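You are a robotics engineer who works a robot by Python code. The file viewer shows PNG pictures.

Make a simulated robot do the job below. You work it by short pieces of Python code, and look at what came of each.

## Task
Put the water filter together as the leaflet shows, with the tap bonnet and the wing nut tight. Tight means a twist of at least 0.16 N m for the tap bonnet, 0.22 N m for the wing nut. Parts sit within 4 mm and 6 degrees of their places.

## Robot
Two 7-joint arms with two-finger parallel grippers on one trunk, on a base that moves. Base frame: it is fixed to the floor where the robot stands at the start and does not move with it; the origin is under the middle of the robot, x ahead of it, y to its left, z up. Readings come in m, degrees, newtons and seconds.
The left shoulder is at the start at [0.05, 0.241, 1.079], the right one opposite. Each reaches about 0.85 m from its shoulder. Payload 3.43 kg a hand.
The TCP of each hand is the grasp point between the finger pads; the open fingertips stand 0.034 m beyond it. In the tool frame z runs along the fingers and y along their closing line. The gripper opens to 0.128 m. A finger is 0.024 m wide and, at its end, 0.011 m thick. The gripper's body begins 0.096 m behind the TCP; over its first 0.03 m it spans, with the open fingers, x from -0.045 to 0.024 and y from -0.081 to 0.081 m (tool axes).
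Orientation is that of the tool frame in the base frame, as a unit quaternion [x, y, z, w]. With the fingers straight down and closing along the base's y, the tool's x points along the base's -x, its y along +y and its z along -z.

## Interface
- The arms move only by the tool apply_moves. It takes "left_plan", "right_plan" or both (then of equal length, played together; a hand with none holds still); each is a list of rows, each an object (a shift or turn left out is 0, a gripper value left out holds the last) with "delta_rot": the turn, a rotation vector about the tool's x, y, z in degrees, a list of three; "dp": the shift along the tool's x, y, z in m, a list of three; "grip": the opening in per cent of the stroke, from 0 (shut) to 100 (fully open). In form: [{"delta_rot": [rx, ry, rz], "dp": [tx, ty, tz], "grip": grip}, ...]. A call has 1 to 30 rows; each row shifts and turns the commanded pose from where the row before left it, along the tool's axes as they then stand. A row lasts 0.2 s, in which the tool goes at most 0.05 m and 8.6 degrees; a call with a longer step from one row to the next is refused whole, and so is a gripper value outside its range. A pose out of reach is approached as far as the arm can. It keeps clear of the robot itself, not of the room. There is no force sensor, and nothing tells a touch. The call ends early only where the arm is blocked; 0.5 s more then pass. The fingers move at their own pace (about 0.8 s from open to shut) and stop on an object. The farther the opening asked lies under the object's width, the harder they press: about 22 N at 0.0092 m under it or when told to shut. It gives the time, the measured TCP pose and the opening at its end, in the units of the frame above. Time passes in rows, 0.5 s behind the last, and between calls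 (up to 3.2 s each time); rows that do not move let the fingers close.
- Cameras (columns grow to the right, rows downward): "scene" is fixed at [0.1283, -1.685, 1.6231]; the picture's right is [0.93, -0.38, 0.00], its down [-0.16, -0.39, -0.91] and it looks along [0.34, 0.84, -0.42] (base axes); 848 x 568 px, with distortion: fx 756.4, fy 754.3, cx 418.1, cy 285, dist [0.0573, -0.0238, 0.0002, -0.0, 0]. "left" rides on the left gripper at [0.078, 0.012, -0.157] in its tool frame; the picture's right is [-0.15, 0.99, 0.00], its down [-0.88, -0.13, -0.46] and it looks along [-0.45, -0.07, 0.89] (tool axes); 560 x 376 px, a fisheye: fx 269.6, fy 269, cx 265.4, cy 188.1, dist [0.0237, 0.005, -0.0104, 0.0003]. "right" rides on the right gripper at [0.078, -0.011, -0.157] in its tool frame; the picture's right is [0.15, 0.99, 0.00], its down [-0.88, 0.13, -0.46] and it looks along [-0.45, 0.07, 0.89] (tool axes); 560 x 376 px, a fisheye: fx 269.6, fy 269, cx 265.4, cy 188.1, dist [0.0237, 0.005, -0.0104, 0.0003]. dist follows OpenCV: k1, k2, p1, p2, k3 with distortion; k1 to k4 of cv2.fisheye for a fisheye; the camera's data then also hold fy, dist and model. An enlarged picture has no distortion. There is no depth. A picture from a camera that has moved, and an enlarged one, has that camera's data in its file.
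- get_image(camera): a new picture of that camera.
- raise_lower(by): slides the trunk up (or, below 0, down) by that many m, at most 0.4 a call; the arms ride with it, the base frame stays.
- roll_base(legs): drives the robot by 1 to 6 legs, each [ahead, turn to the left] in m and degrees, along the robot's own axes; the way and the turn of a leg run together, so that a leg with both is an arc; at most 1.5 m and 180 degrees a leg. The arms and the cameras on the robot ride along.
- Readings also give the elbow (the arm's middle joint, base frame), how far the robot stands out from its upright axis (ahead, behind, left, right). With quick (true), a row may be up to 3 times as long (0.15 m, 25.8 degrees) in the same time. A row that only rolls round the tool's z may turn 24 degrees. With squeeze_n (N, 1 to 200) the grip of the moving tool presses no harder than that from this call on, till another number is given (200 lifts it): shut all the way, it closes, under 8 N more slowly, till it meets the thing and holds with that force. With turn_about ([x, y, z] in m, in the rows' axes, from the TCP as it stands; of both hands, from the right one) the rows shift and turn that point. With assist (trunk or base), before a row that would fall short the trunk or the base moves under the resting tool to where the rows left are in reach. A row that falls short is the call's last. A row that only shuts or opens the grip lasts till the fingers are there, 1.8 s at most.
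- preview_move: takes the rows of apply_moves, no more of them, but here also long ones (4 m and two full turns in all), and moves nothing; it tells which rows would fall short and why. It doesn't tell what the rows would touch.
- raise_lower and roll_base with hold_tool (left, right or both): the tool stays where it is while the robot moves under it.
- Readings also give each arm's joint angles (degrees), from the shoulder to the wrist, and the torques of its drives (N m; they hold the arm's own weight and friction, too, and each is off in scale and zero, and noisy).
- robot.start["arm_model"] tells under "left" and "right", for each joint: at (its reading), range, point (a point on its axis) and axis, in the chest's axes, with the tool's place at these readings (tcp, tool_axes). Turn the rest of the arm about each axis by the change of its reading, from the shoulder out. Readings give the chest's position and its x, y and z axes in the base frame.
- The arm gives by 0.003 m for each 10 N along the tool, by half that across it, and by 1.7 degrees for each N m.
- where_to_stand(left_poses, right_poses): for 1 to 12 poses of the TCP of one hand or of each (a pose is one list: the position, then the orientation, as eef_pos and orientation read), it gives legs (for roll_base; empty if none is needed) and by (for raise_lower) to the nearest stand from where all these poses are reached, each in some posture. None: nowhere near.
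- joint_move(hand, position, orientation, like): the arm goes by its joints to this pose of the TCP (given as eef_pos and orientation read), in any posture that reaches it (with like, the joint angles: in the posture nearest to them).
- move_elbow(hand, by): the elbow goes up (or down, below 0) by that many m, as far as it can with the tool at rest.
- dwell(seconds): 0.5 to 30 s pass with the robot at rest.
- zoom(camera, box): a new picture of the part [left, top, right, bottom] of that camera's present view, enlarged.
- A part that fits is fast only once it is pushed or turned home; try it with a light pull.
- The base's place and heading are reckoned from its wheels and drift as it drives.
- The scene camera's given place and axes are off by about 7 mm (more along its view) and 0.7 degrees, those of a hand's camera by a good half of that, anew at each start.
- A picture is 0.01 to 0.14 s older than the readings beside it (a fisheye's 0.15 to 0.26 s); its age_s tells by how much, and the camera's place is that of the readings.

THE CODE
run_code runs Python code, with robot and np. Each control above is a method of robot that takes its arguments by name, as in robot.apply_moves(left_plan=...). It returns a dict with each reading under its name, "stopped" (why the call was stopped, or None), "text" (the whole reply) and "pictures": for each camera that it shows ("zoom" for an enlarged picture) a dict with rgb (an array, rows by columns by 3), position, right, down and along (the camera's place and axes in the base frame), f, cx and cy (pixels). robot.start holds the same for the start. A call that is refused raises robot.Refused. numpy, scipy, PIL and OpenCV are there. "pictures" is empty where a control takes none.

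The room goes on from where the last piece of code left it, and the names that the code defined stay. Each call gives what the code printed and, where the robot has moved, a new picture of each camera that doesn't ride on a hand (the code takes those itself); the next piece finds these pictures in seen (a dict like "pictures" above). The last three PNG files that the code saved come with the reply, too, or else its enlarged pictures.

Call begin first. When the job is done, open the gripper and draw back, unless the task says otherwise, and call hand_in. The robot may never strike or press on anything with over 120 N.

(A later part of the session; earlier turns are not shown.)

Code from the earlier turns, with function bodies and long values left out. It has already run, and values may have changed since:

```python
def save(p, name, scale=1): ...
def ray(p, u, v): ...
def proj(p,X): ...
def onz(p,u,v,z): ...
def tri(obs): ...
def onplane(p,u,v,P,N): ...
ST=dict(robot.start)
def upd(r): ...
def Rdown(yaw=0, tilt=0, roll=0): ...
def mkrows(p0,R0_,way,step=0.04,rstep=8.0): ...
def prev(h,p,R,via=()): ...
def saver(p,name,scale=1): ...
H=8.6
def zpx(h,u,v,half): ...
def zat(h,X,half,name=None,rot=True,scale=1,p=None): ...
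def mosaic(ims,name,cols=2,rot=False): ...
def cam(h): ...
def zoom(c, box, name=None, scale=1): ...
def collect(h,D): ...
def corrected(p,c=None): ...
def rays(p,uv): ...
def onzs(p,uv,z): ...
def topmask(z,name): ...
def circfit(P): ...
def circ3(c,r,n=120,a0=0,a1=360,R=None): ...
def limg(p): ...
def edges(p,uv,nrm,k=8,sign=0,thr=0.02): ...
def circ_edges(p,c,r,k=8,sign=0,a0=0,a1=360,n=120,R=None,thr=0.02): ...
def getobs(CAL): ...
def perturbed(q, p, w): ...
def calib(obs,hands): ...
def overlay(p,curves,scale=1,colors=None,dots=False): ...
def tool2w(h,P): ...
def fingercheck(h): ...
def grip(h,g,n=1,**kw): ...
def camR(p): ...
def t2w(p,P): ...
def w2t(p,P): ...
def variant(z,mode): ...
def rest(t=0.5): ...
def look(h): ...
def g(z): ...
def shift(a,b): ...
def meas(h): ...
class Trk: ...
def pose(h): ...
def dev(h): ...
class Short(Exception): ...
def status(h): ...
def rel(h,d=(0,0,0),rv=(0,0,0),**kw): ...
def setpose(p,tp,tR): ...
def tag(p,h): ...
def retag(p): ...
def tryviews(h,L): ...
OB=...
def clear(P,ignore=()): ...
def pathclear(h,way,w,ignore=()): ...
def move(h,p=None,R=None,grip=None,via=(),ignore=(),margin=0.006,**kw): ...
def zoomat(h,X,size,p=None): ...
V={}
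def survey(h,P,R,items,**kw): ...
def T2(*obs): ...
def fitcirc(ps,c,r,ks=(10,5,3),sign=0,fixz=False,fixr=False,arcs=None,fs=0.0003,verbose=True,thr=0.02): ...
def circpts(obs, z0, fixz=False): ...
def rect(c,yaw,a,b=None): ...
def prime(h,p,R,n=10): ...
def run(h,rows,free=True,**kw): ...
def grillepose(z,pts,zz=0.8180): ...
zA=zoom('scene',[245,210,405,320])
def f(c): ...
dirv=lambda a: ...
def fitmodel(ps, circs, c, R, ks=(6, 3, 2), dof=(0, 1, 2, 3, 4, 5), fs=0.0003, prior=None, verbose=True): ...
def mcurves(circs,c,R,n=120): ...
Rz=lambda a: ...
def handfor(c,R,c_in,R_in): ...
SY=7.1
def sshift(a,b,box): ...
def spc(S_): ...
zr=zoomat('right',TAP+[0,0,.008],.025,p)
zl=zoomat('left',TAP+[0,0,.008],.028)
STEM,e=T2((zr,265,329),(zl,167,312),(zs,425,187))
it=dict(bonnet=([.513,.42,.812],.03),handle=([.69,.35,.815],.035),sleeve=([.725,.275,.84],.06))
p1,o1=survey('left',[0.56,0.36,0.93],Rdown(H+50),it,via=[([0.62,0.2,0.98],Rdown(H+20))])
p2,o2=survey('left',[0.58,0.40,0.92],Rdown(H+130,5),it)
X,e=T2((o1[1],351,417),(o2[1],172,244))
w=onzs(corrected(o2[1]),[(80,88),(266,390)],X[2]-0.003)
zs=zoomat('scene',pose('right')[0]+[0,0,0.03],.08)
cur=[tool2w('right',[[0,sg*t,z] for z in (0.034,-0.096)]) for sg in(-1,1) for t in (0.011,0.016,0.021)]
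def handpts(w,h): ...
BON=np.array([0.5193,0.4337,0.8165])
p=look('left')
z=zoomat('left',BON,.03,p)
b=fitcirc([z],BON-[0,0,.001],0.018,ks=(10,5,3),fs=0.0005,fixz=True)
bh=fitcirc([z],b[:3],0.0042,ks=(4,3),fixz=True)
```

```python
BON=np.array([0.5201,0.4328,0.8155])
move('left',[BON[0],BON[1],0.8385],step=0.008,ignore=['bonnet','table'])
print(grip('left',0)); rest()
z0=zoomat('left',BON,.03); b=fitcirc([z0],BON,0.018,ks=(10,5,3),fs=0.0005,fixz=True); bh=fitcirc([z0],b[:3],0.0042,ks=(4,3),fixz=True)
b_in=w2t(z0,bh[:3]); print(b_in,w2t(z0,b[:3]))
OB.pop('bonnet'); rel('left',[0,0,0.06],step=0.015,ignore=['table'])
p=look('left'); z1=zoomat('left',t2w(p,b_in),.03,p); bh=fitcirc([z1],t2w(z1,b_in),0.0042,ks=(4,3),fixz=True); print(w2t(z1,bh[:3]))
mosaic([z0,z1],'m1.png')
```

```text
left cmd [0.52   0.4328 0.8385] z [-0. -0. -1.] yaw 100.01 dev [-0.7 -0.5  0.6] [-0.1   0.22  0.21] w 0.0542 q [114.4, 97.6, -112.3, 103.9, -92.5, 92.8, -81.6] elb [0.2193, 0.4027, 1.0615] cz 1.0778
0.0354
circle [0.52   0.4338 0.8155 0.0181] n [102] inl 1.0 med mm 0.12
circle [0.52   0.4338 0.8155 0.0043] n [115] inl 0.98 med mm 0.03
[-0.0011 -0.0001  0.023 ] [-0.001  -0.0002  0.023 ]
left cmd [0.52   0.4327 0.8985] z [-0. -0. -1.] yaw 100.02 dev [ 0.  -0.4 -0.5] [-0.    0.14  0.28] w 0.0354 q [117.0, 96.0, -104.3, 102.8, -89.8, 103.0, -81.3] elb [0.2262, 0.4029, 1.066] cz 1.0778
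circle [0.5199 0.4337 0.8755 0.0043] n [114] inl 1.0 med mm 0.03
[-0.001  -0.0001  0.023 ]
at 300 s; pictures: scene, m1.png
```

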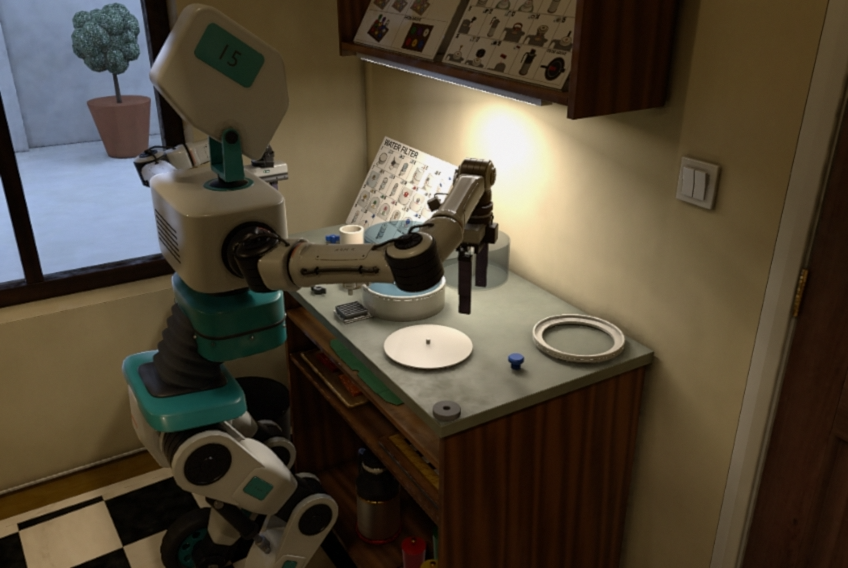

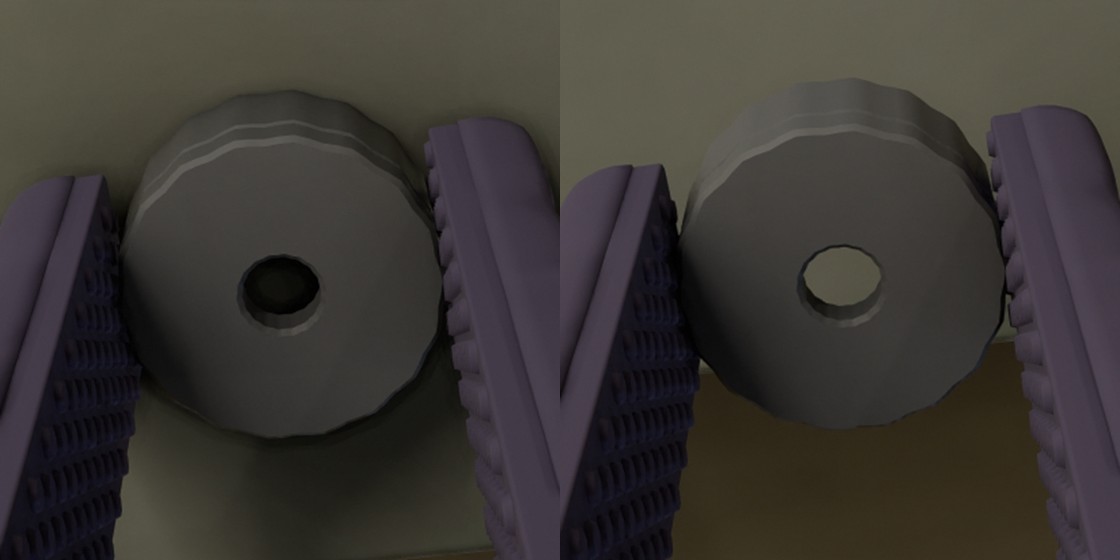

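```python
b_in=np.array([-0.001,-0.0001,0.023])
def atobj(h,X,R,o_in,**kw): return move(h,np.array(X)-R.apply(o_in),R,**kw)
AX=np.array([0.5992,-0.1160])
move('right',[0.69,-0.33,0.95],Rdown(H,0,30))
atobj('left',[AX[0],AX[1],0.965],Rdown(100),b_in,via=[([0.53,0.40,0.99],Rdown(100)),([0.57,0.03,1.0],Rdown(100))])
print(ST.get("left joints allow a turn about the tool's z of"))
def spin(h,deg,o_in,dz=0,per=15,free=True,grip=None,**kw):
    # clockwise from above (deg>0) about the point o_in of the tool, sinking by dz
    p,R=pose(h); X=p+R.apply(o_in); n=max(1,int(np.ceil(abs(deg)/per-1e-9))); rows=[]
    for i in range(1,n+1):
        R1=Rz(-deg*i/n)*pose(h)[1]; p1=X-[0,0,dz*i/n]-R1.apply(o_in)
        rows.append({'dp':[float(a) for a in R.inv().apply(p1-p)],'delta_rot':[float(a) for a in (R.inv()*R1).as_rotvec(degrees=True)]}); p,R=p1,R1
    if grip is not None: rows[0]['grip']=float(grip)
    return run(h,rows,free=free,**kw)
def tq(h,n=4):
    o=[]
    for i in range(n): rest(); o.append(ST[h+'_joint torques'])
    return np.array(o)
ims=[]
for k in range(4):
    t_=tq('left'); print(k,t_[:,6],ST['left_joint angles'][6],dev('left'))
    z=zoomat('right',[AX[0],AX[1],0.945],.04); ims.append(z)
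    if k<3: spin('left',-45 if k==0 else 90,b_in,per=8)
mosaic(ims,'m1.png')
```

```text
right cmd [ 0.69 -0.33  0.95] z [-0.075  0.494 -0.866] yaw 8.60 dev [ 0.7 -0.3  0.2] [ 0.11 -0.11  0.27] w 0.128 q [95.0, 75.4, -80.9, 114.5, -60.2, 82.2, -139.3] elb [0.4991, -0.6535, 1.0911] cz 1.0778
left cmd [ 0.5992 -0.117   0.9881] z [-0. -0. -1.] yaw 99.99 dev [-1.4 -0.3  1. ] [-0.17  0.14 -0.17] w 0.0354 q [134.5, 8.7, -106.4, 104.0, -47.7, 74.6, -6.2] elb [0.5038, 0.1568, 1.2874] cz 1.0786
[180.0, -220.0]
0 [-0.03 -0.02 -0.03 -0.04] -6.2 (array([-1.4, -0.2,  1. ]), array([-0.09,  0.23, -0.17]))
1 [-0.04 -0.04 -0.04 -0.03] 31.9 (array([-0.6,  1.7,  0.2]), array([-0.14,  0.29, -0.27]))
2 [-0.01 -0.03 -0.04 -0.01] -45.7 (array([ 0. ,  1.9, -0.9]), array([-0.25, -0.01,  0.04]))
3 [ 0.01 -0.04 -0.05 -0.03] -129.5 (array([ 0.1, -0.3,  0.4]), array([ 0.03,  0.11, -0.01]))
at 322 s; pictures: scene, m1.png
```

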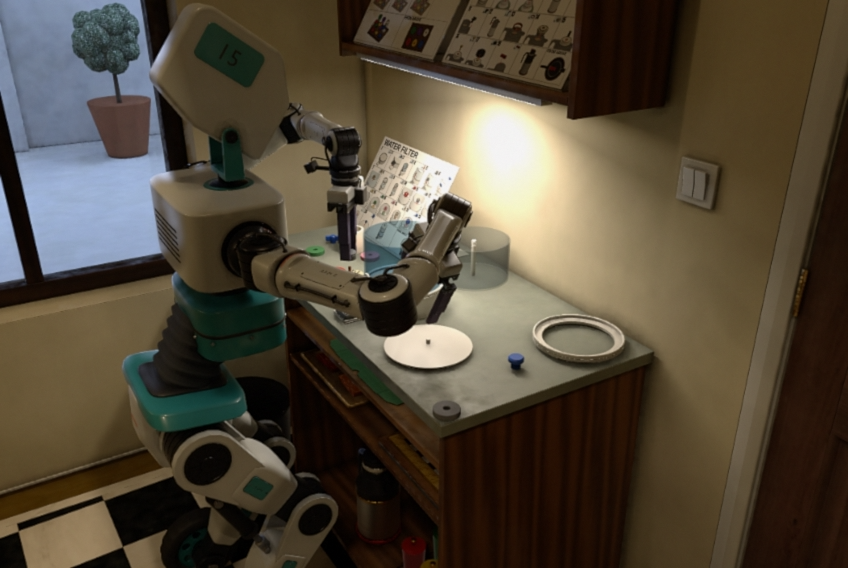

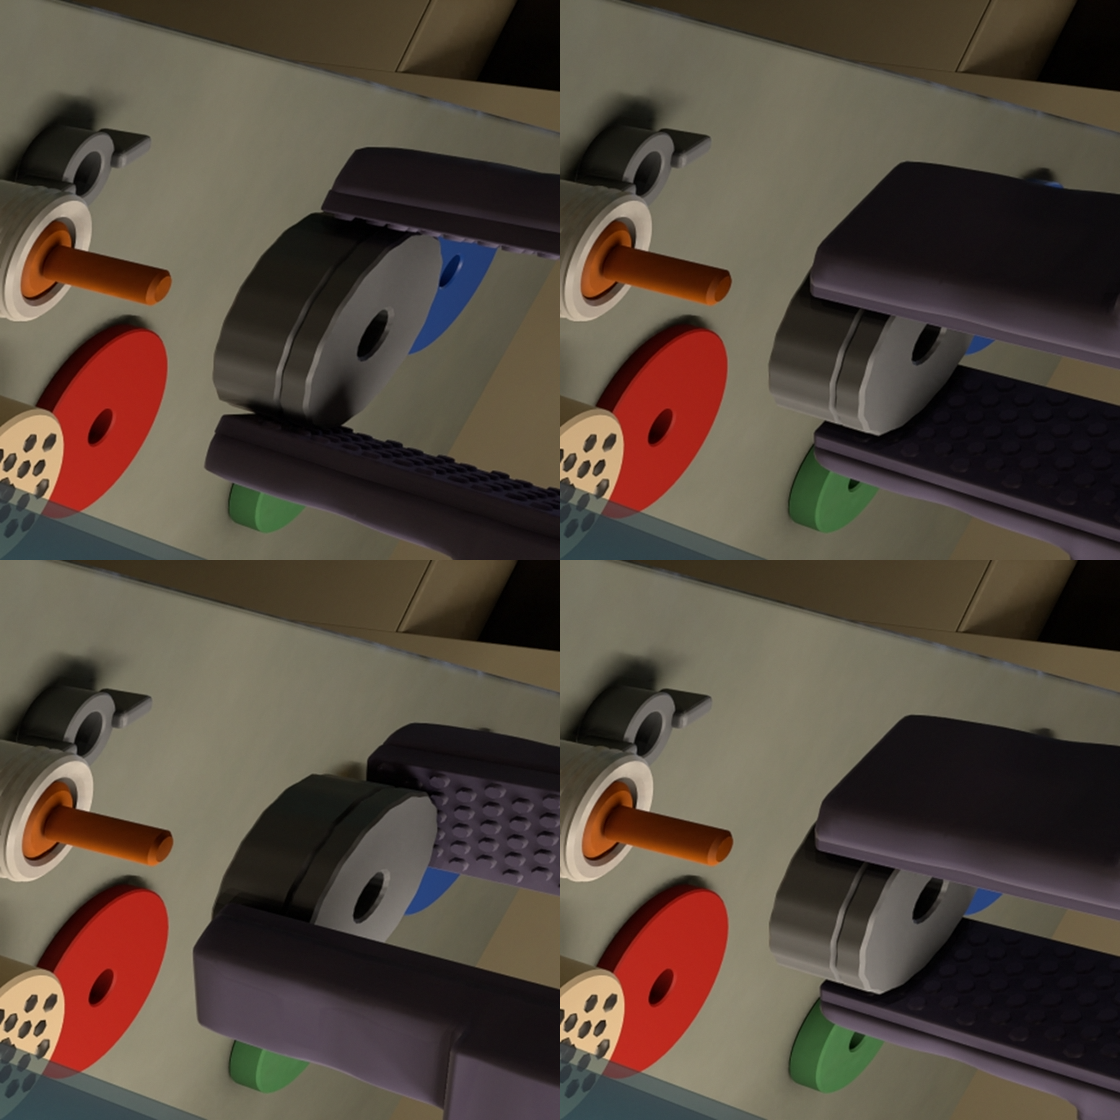

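```python
def yawof(h):
    y=pose(h)[1].apply([0,1,0]); return np.degrees(np.arctan2(-y[0],y[1]))
ims=[]; print(yawof('left'))
for d in (-42,-90,-90):
    spin('left',d,b_in,per=15); rel('left',[0,0,0.004],quiet=True); rel('left',[0,0,-0.004],quiet=True)
    p=look('left'); z=zoomat('left',[AX[0],AX[1],0.925],.03,p); ya=yawof('left')
    bh=fitcirc([z],t2w(z,b_in),0.0043,ks=(4,3),fixz=True,verbose=False)
    to=fitcirc([z],[AX[0],AX[1],0.9052],0.0085,ks=(12,6,3),fixz=True,fixr=True,arcs=[[(ya+180-65,ya+180+65)]])
    print(round(ya),'bonnet',bh,'tap-bonnet',((to-bh)[:2]*1000).round(2),ST['left_joint angles'][6])
    ims.append(overlay(z,[circ3(bh[:3],bh[3]),circ3(to[:3],to[3],60),circ3(to[:3]-[0,0,.001],.013,60)]))
mosaic(ims,'m1.png',3)
```

```text
-35.00965099339952
circle [ 0.5991 -0.1168  0.9052  0.0085] n [43] inl 1.0 med mm 0.01
7 bonnet [ 0.5993 -0.116   0.9651  0.0043] tap-bonnet [-0.18 -0.83] -89.8
circle [ 0.6001 -0.1168  0.9052  0.0085] n [43] inl 1.0 med mm 0.01
97 bonnet [ 0.5993 -0.1159  0.9651  0.0043] tap-bonnet [ 0.78 -0.83] -8.5
circle [ 0.5994 -0.1163  0.9052  0.0085] n [41] inl 1.0 med mm 0.02
-173 bonnet [ 0.5991 -0.1159  0.9651  0.0043] tap-bonnet [ 0.31 -0.35] 65.8
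at 332 s; pictures: scene, m1.png
```

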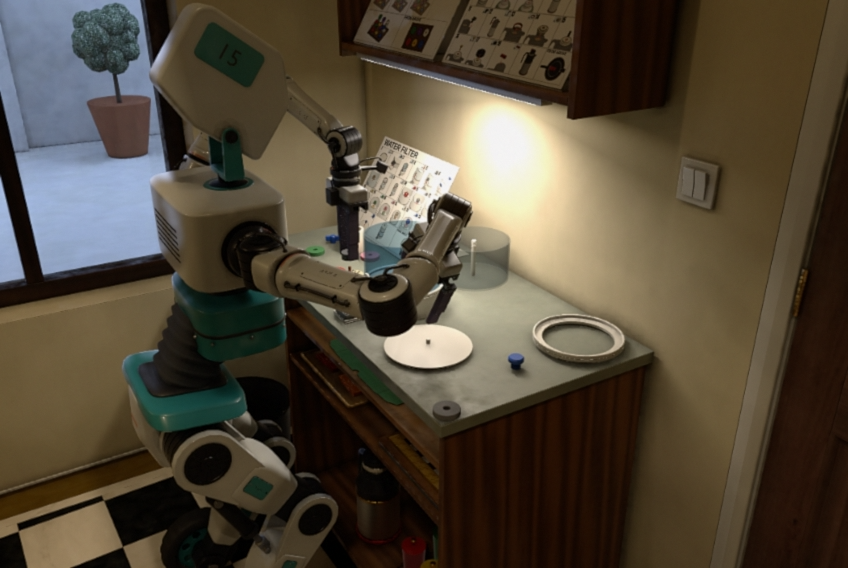

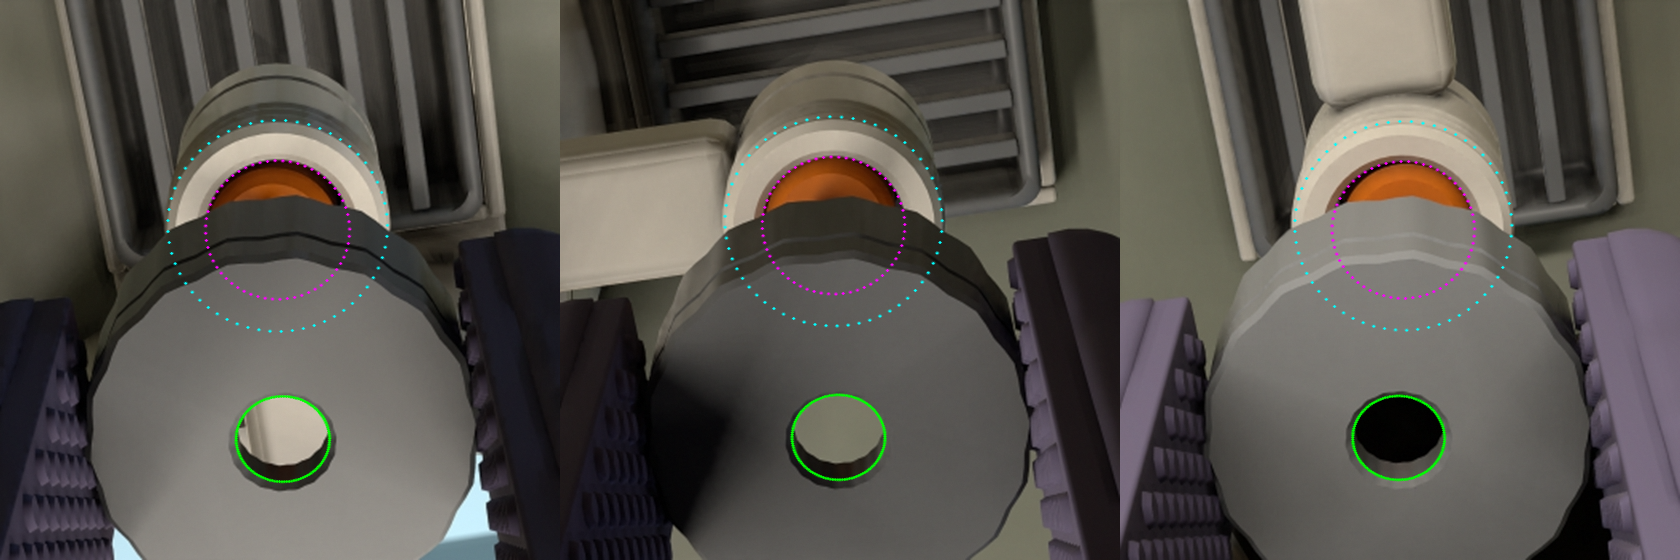

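```python
AX=np.array([0.5995,-0.1167])
spin('left',-80,b_in,per=15)
Rl=pose('left')[1]
IG=['tap','taparm','stem','tank']
for zz in (0.940,0.935,0.931,0.927,0.923,0.920,0.918,0.916):
    atobj('left',[AX[0],AX[1],zz],Rl,b_in,step=0.005,free=False,ignore=IG,quiet=True)
    print(zz,dev('left'),ST['left_joint torques'])
    if dev('left')[0][2]>2.2: break
rest(); zr=zoomat('right',[AX[0],AX[1],0.915],.035); zl=zoomat('left',[AX[0],AX[1],0.915],.035)
mosaic([zr,zl],'m1.png'); status('left')
```

```text
0.94 (array([-0.3,  0. , -0.8]), array([-0.01,  0.18, -0.08])) [7.78, 6.31, 1.83, -6.35, -0.18, -0.26, 0.01]
0.935 (array([ 0.6, -0.2, -1.2]), array([-0.01,  0.18, -0.08])) [7.67, 6.01, 1.88, -7.0, -0.09, -0.07, -0.03]
0.931 (array([ 0.8, -0.1, -1.3]), array([-0.09,  0.26, -0.24])) [7.68, 6.13, 1.74, -6.15, -0.18, -0.29, 0.02]
0.927 (array([ 0.4,  0.6, -0.7]), array([-0.09,  0.26, -0.24])) [8.13, 6.74, 2.08, -6.07, -0.12, -0.17, 0.0]
0.923 (array([ 1.8,  0.6, -0.6]), array([-0.01,  0.18, -0.08])) [7.69, 5.89, 1.73, -6.13, -0.17, -0.27, -0.01]
0.92 (array([0.2, 0.3, 0.4]), array([-0.01,  0.18, -0.08])) [7.53, 5.84, 1.67, -5.97, -0.23, -0.26, 0.02]
0.918 (array([-0.1,  0.3,  0.3]), array([-0.01,  0.18, -0.08])) [7.46, 5.93, 1.61, -6.4, -0.08, -0.13, -0.05]
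0.916 (array([ 0.6, -0.4,  0.2]), array([-0.09,  0.1 , -0.08])) [7.35, 5.8, 1.42, -6.0, 0.09, 0.08, -0.08]
left cmd [ 0.5996 -0.1157  0.939 ] z [ 0.  0. -1.] yaw -93.00 dev [ 0.7 -0.4  0.2] [-0.01  0.18 -0.08] w 0.0354 q [148.4, -2.4, -126.7, 107.5, -29.2, 54.4, 145.6] elb [0.4608, 0.0969, 1.334] cz 1.0786
at 339 s; pictures: scene, m1.png
```

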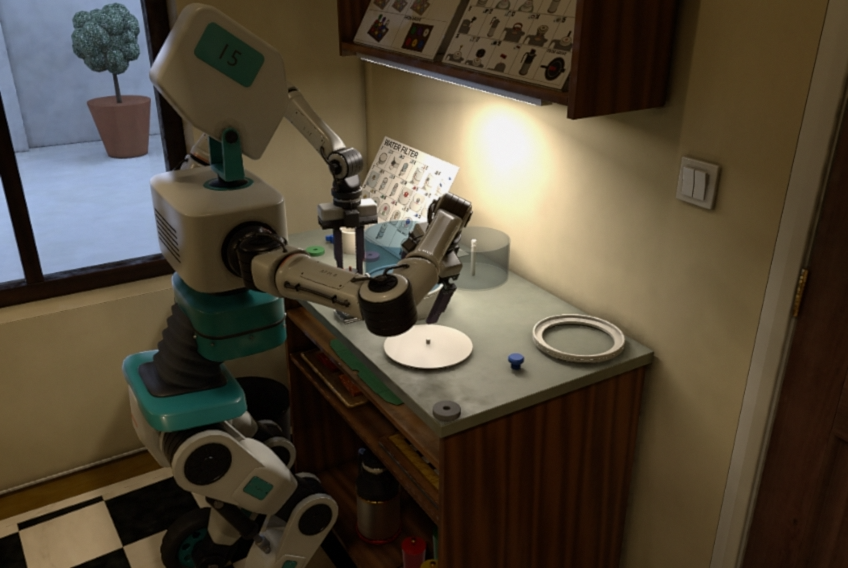

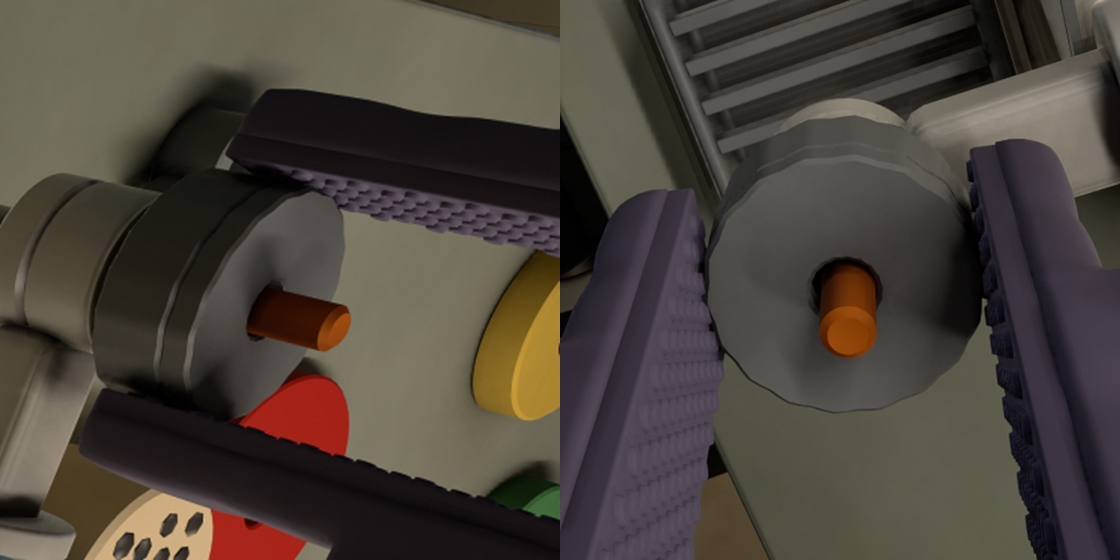

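```python
zr0=zr
def zobs(): return zoomat('right',[AX[0],AX[1],0.915],.035)
ZB=0.916
for k in range(5):
    ZB-=0.0012
    atobj('left',[AX[0],AX[1],ZB],Rl,b_in,step=0.005,free=False,ignore=IG,quiet=True); rest()
    z=zobs(); a=sshift(zr0,z,(90,200,240,390)); b=sshift(zr0,z,(25,175,95,330))
    print(round(ZB,4),dev('left')[0],'bonnet',a,'tap',b,ST['left_joint torques'])
    if k and abs(a[0][0]-prev_a)<2: break
    prev_a=a[0][0]
mosaic([zr0,z],'m1.png')
```

```text
0.9148 [ 0.7 -0.5  1.4] bonnet (array([-1.,  1.], dtype=float32), 1.0) tap (array([-0.8,  1. ], dtype=float32), 1.0) [6.72, 5.1, 1.16, -4.84, -0.11, -0.33, -0.04]
0.9136 [ 0.6 -0.5  2.5] bonnet (array([-1.8,  1.3], dtype=float32), 1.0) tap (array([-1.6,  1.3], dtype=float32), 1.0) [6.18, 4.28, 1.05, -4.38, -0.14, -0.42, -0.03]
at 341 s; pictures: scene, m1.png
```

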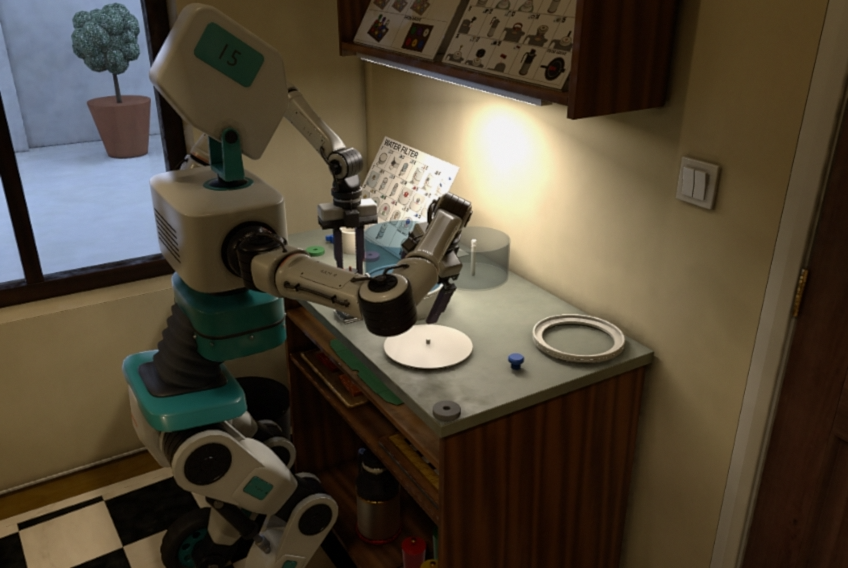

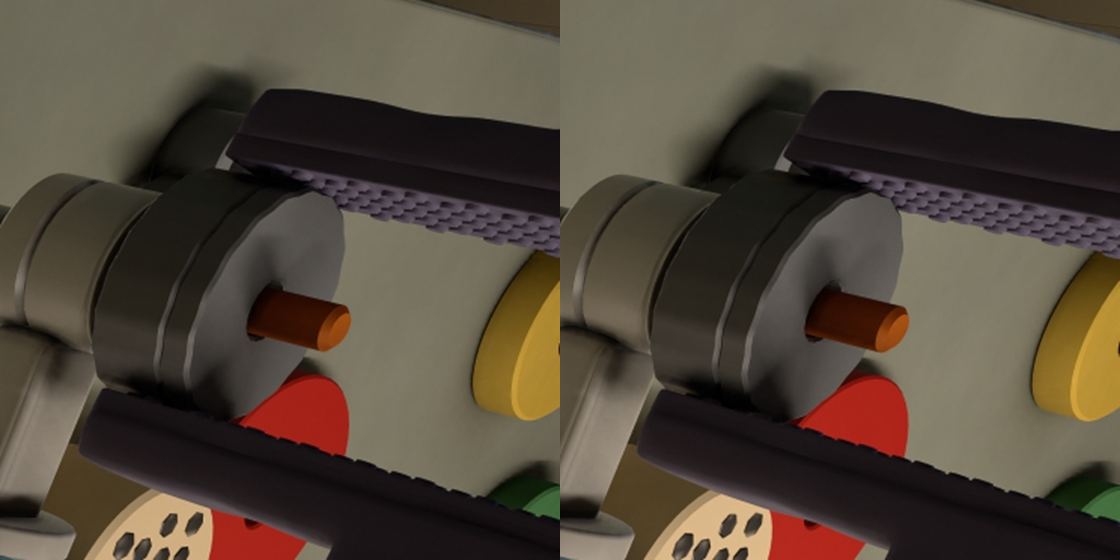

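```python
ZB=0.9147
atobj('left',[AX[0],AX[1],ZB],Rl,b_in,step=0.005,free=False,ignore=IG,quiet=True)
ims=[]
def rep(h,tagx=''):
    t_=tq(h,2); print(tagx,'yaw',round(yawof(h)),'j7',ST[h+'_joint angles'][6],'cmd z %.4f'%t2w(dict(tp=pose(h)[0],tR=pose(h)[1]),b_in)[2],'dev',*dev(h),'tq',t_.mean(0).round(2),'w',ST[h+'_width'])
    return t_[:,6].mean()
for k in range(4):
    spin('left',45,b_in,dz=0.0003,per=9,free=False); t7=rep('left')
    z=zobs(); ims.append(z); print('   tap',sshift(zr0,z,(25,175,95,330)))
    if abs(t7+0.03)>0.12: break
mosaic([zr0]+ims,'m1.png',3)
```

```text
yaw -138 j7 110.7 cmd z 0.9144 dev [ 0.3 -0.3  1.4] [ 0.04 -0.08  0.09] tq [ 7.34  3.84  2.34 -4.23 -0.04 -0.3  -0.05] w 0.0354
   tap (array([-3.5,  1. ], dtype=float32), 0.84)
 yaw 177 j7 72.8 cmd z 0.9141 dev [-0.3  1.1  1.7] [0.13 0.01 0.02] tq [ 8.09  3.12  2.88 -4.99 -0.65 -0.62 -0.05] w 0.0354
   tap (array([-6.5,  4. ], dtype=float32), 0.77)
 yaw 132 j7 32.4 cmd z 0.9138 dev [0.4 0.5 2.2] [-0.03  0.15  0.1 ] tq [ 8.5   2.39  3.38 -4.38 -0.7  -0.59 -0.07] w 0.0354
   tap (array([-4.1,  2.3], dtype=float32), 0.96)
 yaw 87 j7 -9.1 cmd z 0.9135 dev [ 0.  -0.1  0.9] [ 0.09 -0.1  -0.  ] tq [ 8.48  1.69  3.94 -2.68 -0.04 -0.42 -0.06] w 0.0354
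   tap (array([-4.3,  0.2], dtype=float32), 0.94)
at 351 s; pictures: scene, m1.png
```

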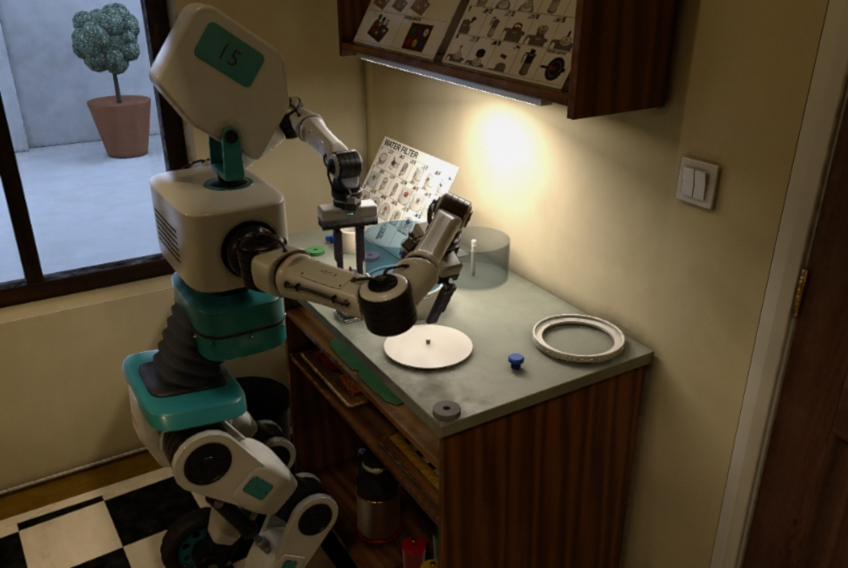

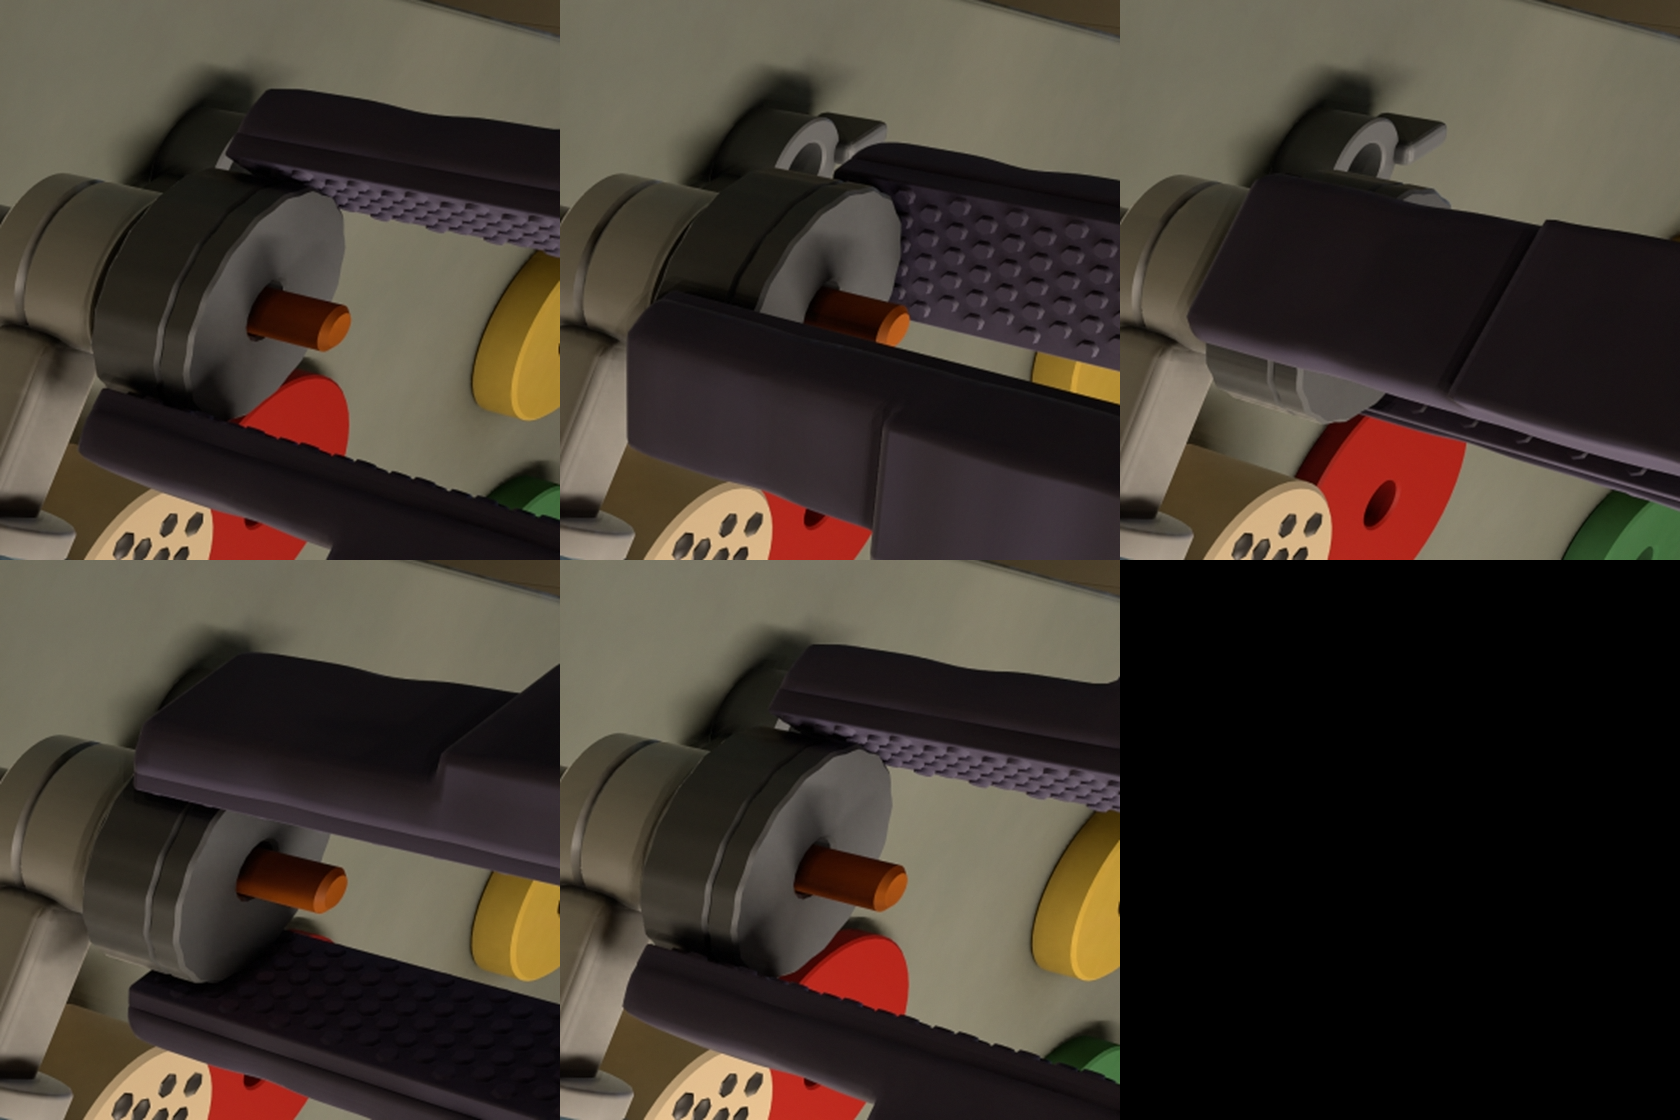

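```python
TURN=180
def screw(h,total,o_in,pitch,stepdeg=30,lim=0.09,t0=-0.03):
    global TURN
    done=0
    while done<total-1e-6:
        d=min(stepdeg,total-done); spin(h,d,o_in,dz=pitch*d/360,per=10,free=False); done+=d; TURN+=d
        t7=ST[h+'_joint torques'][6]
        if abs(t7-t0)>lim*0.8:
            t7=tq(h,2)[:,6].mean()
            if abs(t7-t0)>lim: print('torque rising',TURN,t7); return True
        print(TURN,'j7',ST[h+'_joint angles'][6],'t7',t7,'dev',*dev(h))
    return False
hit=screw('left',130,b_in,0.0026)
za=zobs(); print('   tap',sshift(zr0,za,(25,175,75,330)))
grip('left',34); rest(); zb=zobs(); print('   tap',sshift(zr0,zb,(25,175,75,330)),ST['left_width'],dev('left'))
mosaic([za,zb],'m1.png')
```

```text
210 j7 -37.3 t7 -0.1 dev [ 0.2 -0.2  0.8] [-0.04 -0.18  0.07]
240 j7 -65.9 t7 -0.09 dev [ 0.9 -0.1  0.1] [ 0.04 -0.24  0.07]
270 j7 -94.7 t7 -0.08 dev [ 0.7 -0.2 -0.1] [-0.14 -0.24  0.25]
300 j7 -123.9 t7 -0.09 dev [ 2.4 -0.2  1.9] [-0.09 -0.22  0.23]
310 j7 -133.7 t7 -0.06 dev [2.1 0.1 1.8] [-0.04 -0.36  0.18]
   tap (array([-4. , -0.2], dtype=float32), 0.97)
   tap (array([-2.6, -0.6], dtype=float32), 0.97) 0.0428 (array([ 0.7,  1.4, -0.4]), array([0.02, 0.11, 0.18]))
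at 356 s; pictures: scene, m1.png
```

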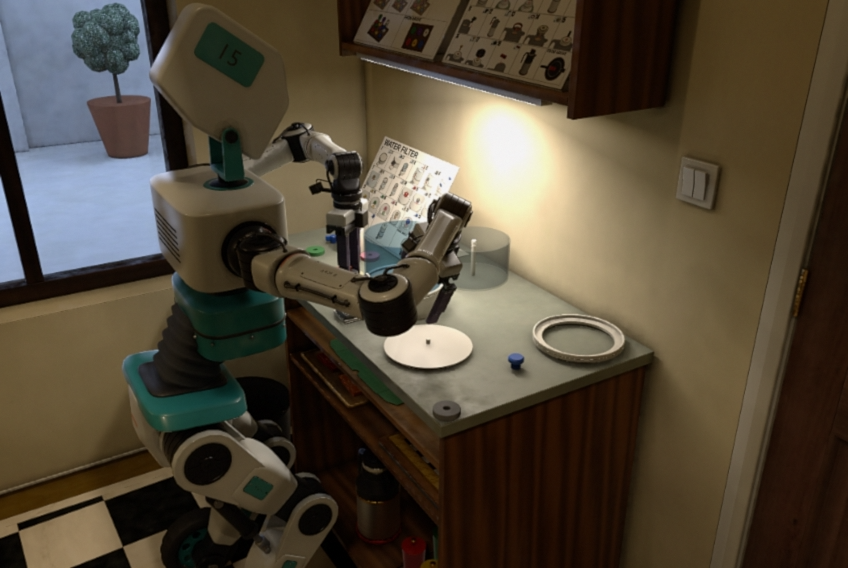

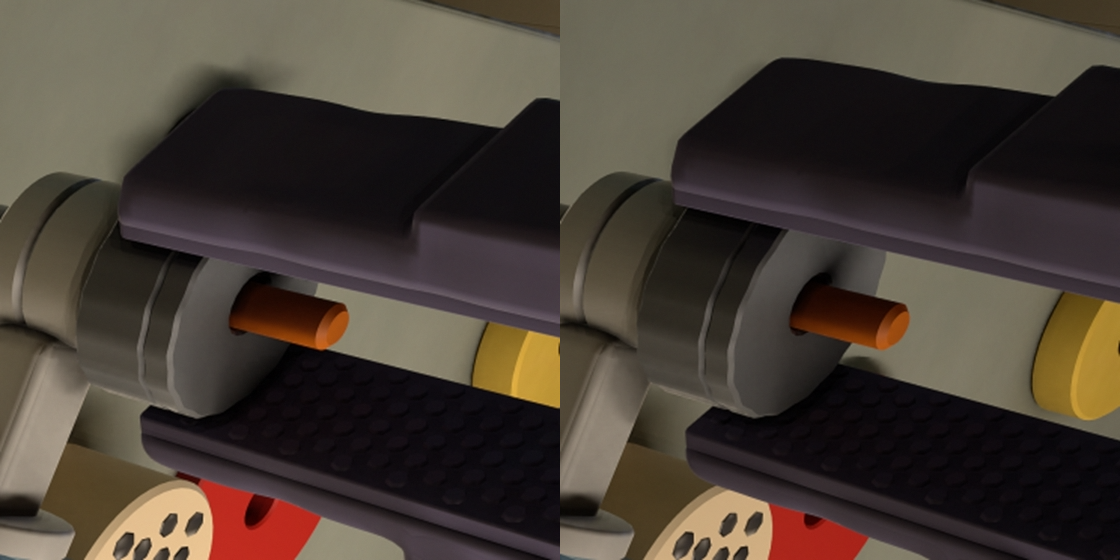

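```python
o0=np.array([0,0,0.023]); b_in=o0
ZB=0.916-0.0027*TURN/360
atobj('left',[AX[0],AX[1],ZB+0.003],pose('left')[1],o0,ignore=IG,free=False,quiet=True)
offs=[]
for d in (-50,-90,-90,-70):
    spin('left',d,o0,per=20,free=False); rest(); p=cam('left'); setpose(p,*pose('left')); z=zoomat('left',[AX[0],AX[1],ZB],.03,p); setpose(z,*pose('left'))
    b=fitcirc([z],[AX[0],AX[1],ZB],0.018,ks=(12,5,3),fs=0.0005,fixz=True,verbose=False); offs.append(b); print(round(yawof('left')),b,ST['left_joint angles'][6])
mosaic([overlay(z,[circ3(b[:3],b[3])]),zobs()],'m1.png')
```

```text
7 [ 0.5999 -0.1167  0.9137  0.0185] -85.8
97 [ 0.6    -0.1154  0.9137  0.0183] -0.3
-173 [ 0.5985 -0.1167  0.9137  0.0183] 81.7
-103 [ 0.5997 -0.117   0.9137  0.0182] 139.1
at 364 s; pictures: scene, m1.png
```

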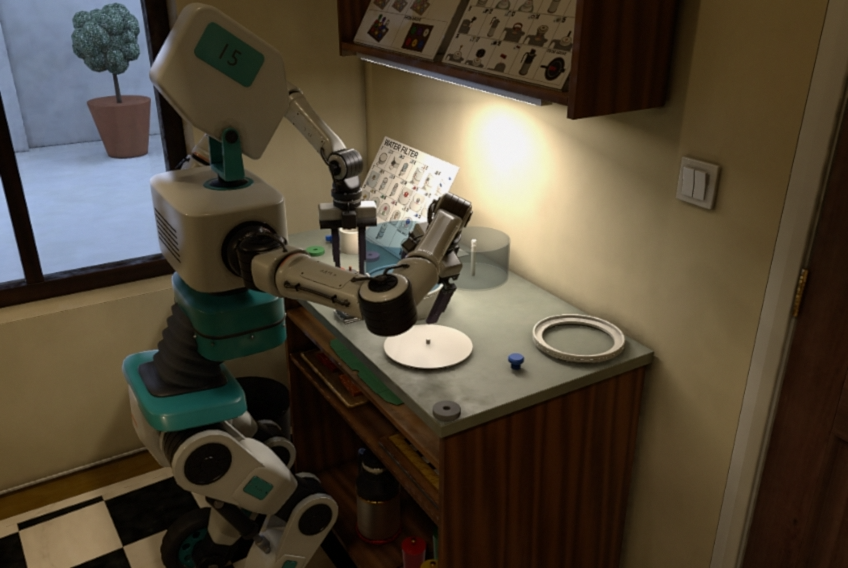

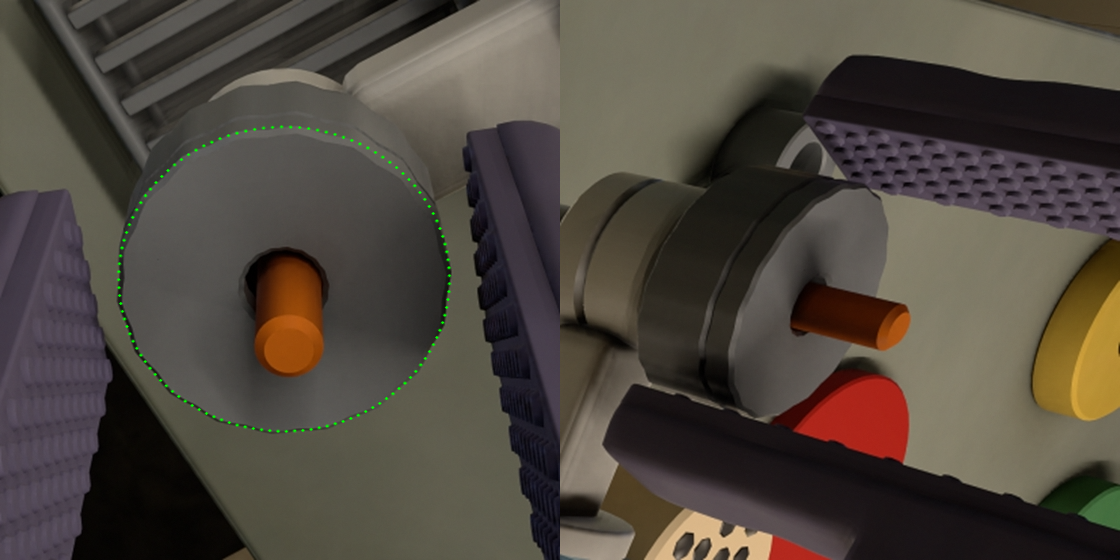

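```python
AX=np.array([0.5995,-0.1165])
atobj('left',[AX[0],AX[1],ZB+0.0005],pose('left')[1],o0,ignore=IG,free=False,quiet=True)
print(grip('left',0),dev('left'))
hit=screw('left',300,o0,0.003,stepdeg=20,lim=0.10)
za=zobs(); print('   tap',sshift(zr0,za,(25,175,65,330))); mosaic([za],'m1.png',1)
```

```text
0.0337 (array([-0.2, -1.2, -2.7]), array([-0.08,  0.11, -0.08]))
330 j7 123.4 t7 -0.11 dev [ 0.3 -1.2 -2.7] [-0.    0.02 -0.13]
350 j7 107.2 t7 -0.1 dev [ 0.2 -1.1 -2.6] [ 0.08  0.17 -0.17]
370 j7 90.7 t7 -0.1 dev [-0.9 -0.9 -1.5] [0.11 0.15 0.02]
390 j7 72.9 t7 -0.02 dev [-0.7 -0.9 -1.4] [0.14 0.13 0.02]
410 j7 55.5 t7 -0.07 dev [-0.6 -0.6 -1.4] [0.16 0.1  0.04]
430 j7 37.4 t7 -0.09 dev [-0.5 -0.5 -1.5] [ 0.17  0.06 -0.07]
450 j7 19.0 t7 -0.09 dev [ 0.6 -1.  -0.5] [ 0.12 -0.07  0.07]
470 j7 0.5 t7 -0.1 dev [ 0.5 -1.5 -0.5] [ 0.1  -0.09 -0.19]
490 j7 -18.3 t7 -0.07 dev [ 0.2 -1.  -0.6] [ 0.06 -0.27 -0.16]
510 j7 -37.2 t7 -0.08 dev [ 0.5 -1.1 -0.5] [ 0.06 -0.12  0.07]
530 j7 -56.4 t7 -0.1 dev [ 1.  -0.8 -0.2] [-0.08 -0.17 -0.17]
550 j7 -75.9 t7 0.0 dev [ 1.1 -0.6 -0.3] [ 0.   -0.13  0.02]
570 j7 -94.9 t7 -0.11 dev [ 1.2 -0.7 -0.2] [-0.14 -0.24  0.13]
590 j7 -114.5 t7 -0.09 dev [ 0.9 -0.5 -0.2] [-0.16 -0.1   0.04]
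610 j7 -134.1 t7 -0.08 dev [ 0.1  0.5 -2.5] [-0.13  0.04 -0.18]
   tap (array([ 1.8, -4.8], dtype=float32), 0.94)
at 377 s; pictures: scene, m1.png
```

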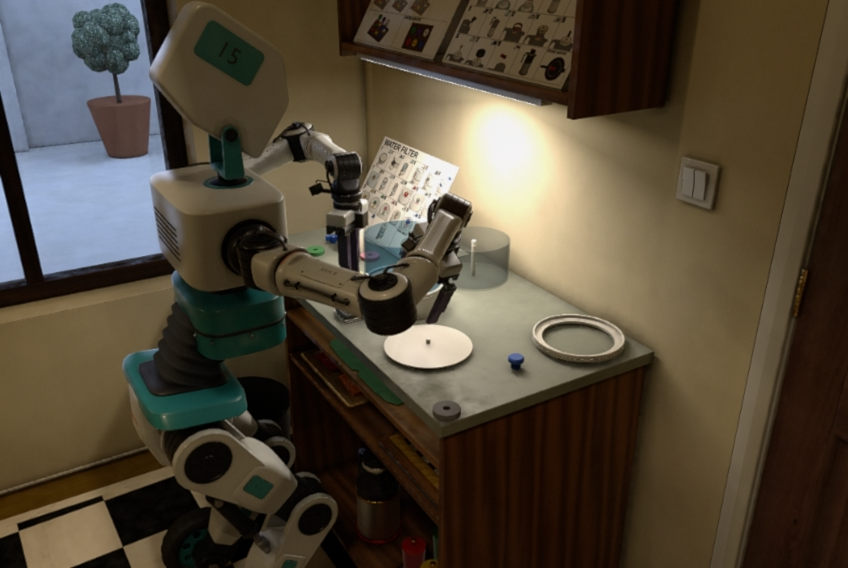

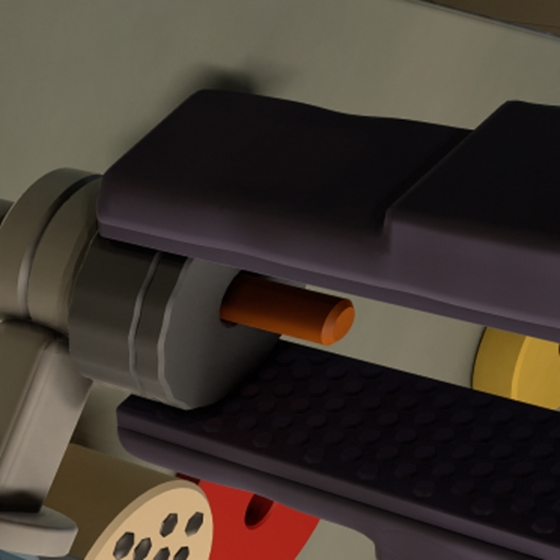

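```python
def regrip(h,back,zref,openg,fit=None,**kw):
    grip(h,openg); atobj(h,[AX[0],AX[1],zref+0.003],pose(h)[1],o0,ignore=IG,free=False,quiet=True)
    spin(h,-back,o0,per=20,free=False)
    atobj(h,[AX[0],AX[1],zref],pose(h)[1],o0,ignore=IG,free=False,quiet=True)
ZB=0.916-0.0026*TURN/360
regrip('left',300,ZB+0.001,34); rest()
zb=zobs(); z=zoomat('left',[AX[0],AX[1],ZB],.03); setpose(z,*pose('left')); b=fitcirc([z],[AX[0],AX[1],ZB],0.018,ks=(12,5,3),fs=0.0005,fixz=True)
print(grip('left',0),dev('left'))
hit=screw('left',300,o0,0.0028,stepdeg=15,lim=0.10)
za=zobs(); print('   tap',sshift(zr0,za,(25,175,55,330))); mosaic([zb,za],'m1.png',2)
```

```text
circle [ 0.5982 -0.1166  0.9116  0.0182] n [94] inl 1.0 med mm 0.1
0.0352 (array([ 0.2, -0.3, -1.4]), array([-0.08,  0.11,  0.09]))
625 j7 127.4 t7 -0.08 dev [ 0.  -0.3 -1.4] [ 0.09  0.08 -0.15]
640 j7 115.6 t7 -0.04 dev [-0.1 -0.2 -1.4] [ 0.15 -0.04 -0.08]
655 j7 103.4 t7 -0.01 dev [ 0.2 -0.4 -1.4] [ 0.18 -0.17  0.05]
670 j7 90.7 t7 -0.1 dev [ 0.2 -0.1 -1.4] [0.13 0.04 0.02]
685 j7 77.9 t7 -0.09 dev [ 0.4  0.5 -2.5] [ 0.13 -0.1  -0.05]
700 j7 64.9 t7 -0.1 dev [ 0.3  0.2 -2.6] [ 0.12 -0.12  0.03]
715 j7 51.6 t7 -0.11 dev [ 0.3  0.4 -2.6] [-0.12 -0.08  0.12]
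730 j7 37.7 t7 -0.1 dev [ 0.4  0.5 -2.6] [-0.02 -0.11  0.08]
745 j7 23.9 t7 -0.1 dev [ 0.5  0.6 -2.5] [-0.03 -0.11  0.  ]
760 j7 10.0 t7 -0.09 dev [ 0.4  0.3 -1.9] [-0.14 -0.04 -0.01]
775 j7 -4.2 t7 -0.11 dev [ 0.4 -0.  -1.9] [-0.15 -0.02 -0.06]
790 j7 -18.4 t7 -0.09 dev [ 0.6 -0.1 -1.9] [-0.15 -0.   -0.08]
805 j7 -32.5 t7 -0.08 dev [ 0.7 -0.1 -1.9] [-0.15  0.02  0.01]
820 j7 -47.2 t7 -0.09 dev [ 0.6  0.  -2. ] [-0.05  0.08 -0.08]
835 j7 -61.2 t7 -0.09 dev [ 0.7  0.2 -2.3] [0.07 0.12 0.16]
850 j7 -75.8 t7 -0.08 dev [ 0.8  0.  -2.3] [ 0.21  0.01 -0.09]
865 j7 -90.6 t7 -0.1 dev [ 0.9 -0.1 -2.4] [0.09 0.22 0.18]
880 j7 -105.1 t7 -0.09 dev [ 0.9 -0.3 -2.4] [ 0.11  0.09 -0.1 ]
895 j7 -119.3 t7 -0.13 dev [ 0.9 -0.8 -0.5] [ 0.06 -0.14  0.09]
torque rising 910 -0.45999999999999996
   tap (array([ 2.5, -0.2], dtype=float32), 0.88)
at 401 s; pictures: scene, m1.png
```

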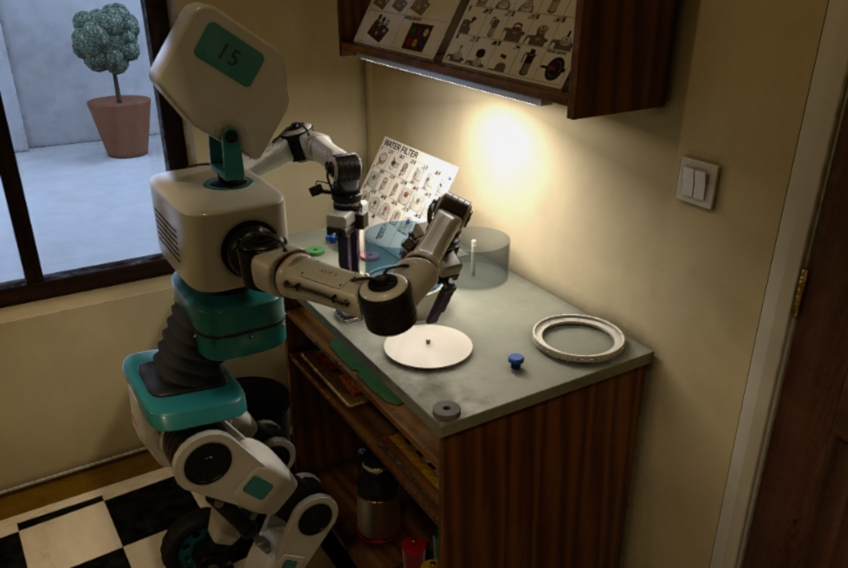

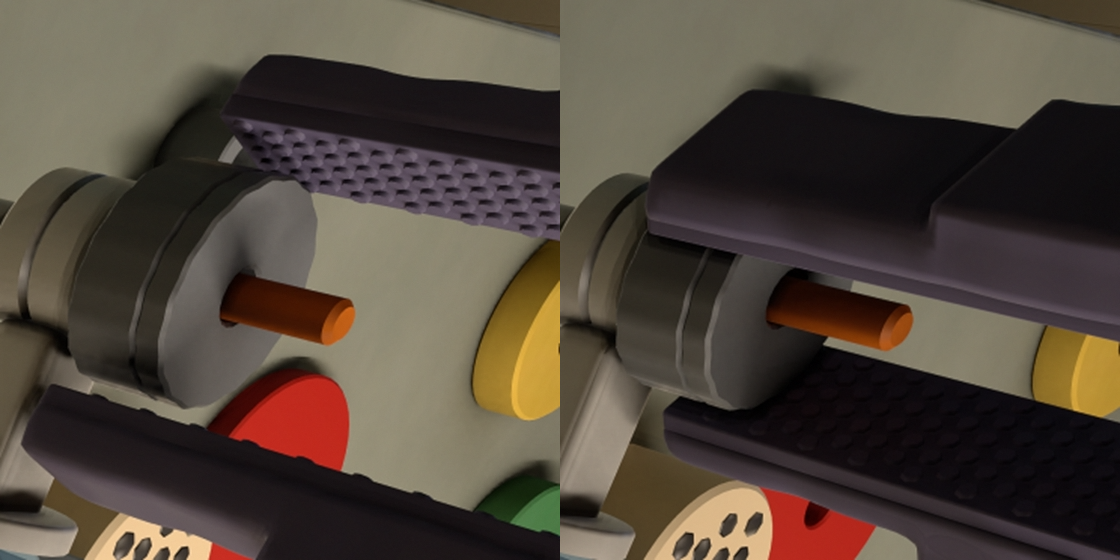

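```python
print('held',tq('left',4)[:,6],dev('left'))
grip('left',36); print('open',tq('left',4)[:,6])
rel('left',[0,0,0.05],step=0.012,ignore=IG)
spin('left',-50,o0,per=20)
p=look('left'); zl=zoomat('left',[AX[0],AX[1],0.918],.03,p); za=zobs()
X,e=T2((zl,*proj(corrected(zl),STEM)[0]),(za,336,327)); 
mosaic([zl,za],'m1.png',2)
```

```text
held [-0.44 -0.45 -0.43 -0.41] (array([ 1.4,  1.6, -3.8]), array([ 0.3 , -0.13,  0.8 ]))
open [-0.04 -0.02 -0.03 -0.03]
left cmd [ 0.5995 -0.1165  0.9832] z [-0.     0.001 -1.   ] yaw -43.00 dev [ 0.9 -0.4 -3.6] [ 0.12  0.06 -0.18] w 0.0465 q [109.3, 10.4, -82.9, 104.5, -68.9, 95.2, -135.7] elb [0.5672, 0.179, 1.1843] cz 1.078
at 409 s; pictures: scene, m1.png
```

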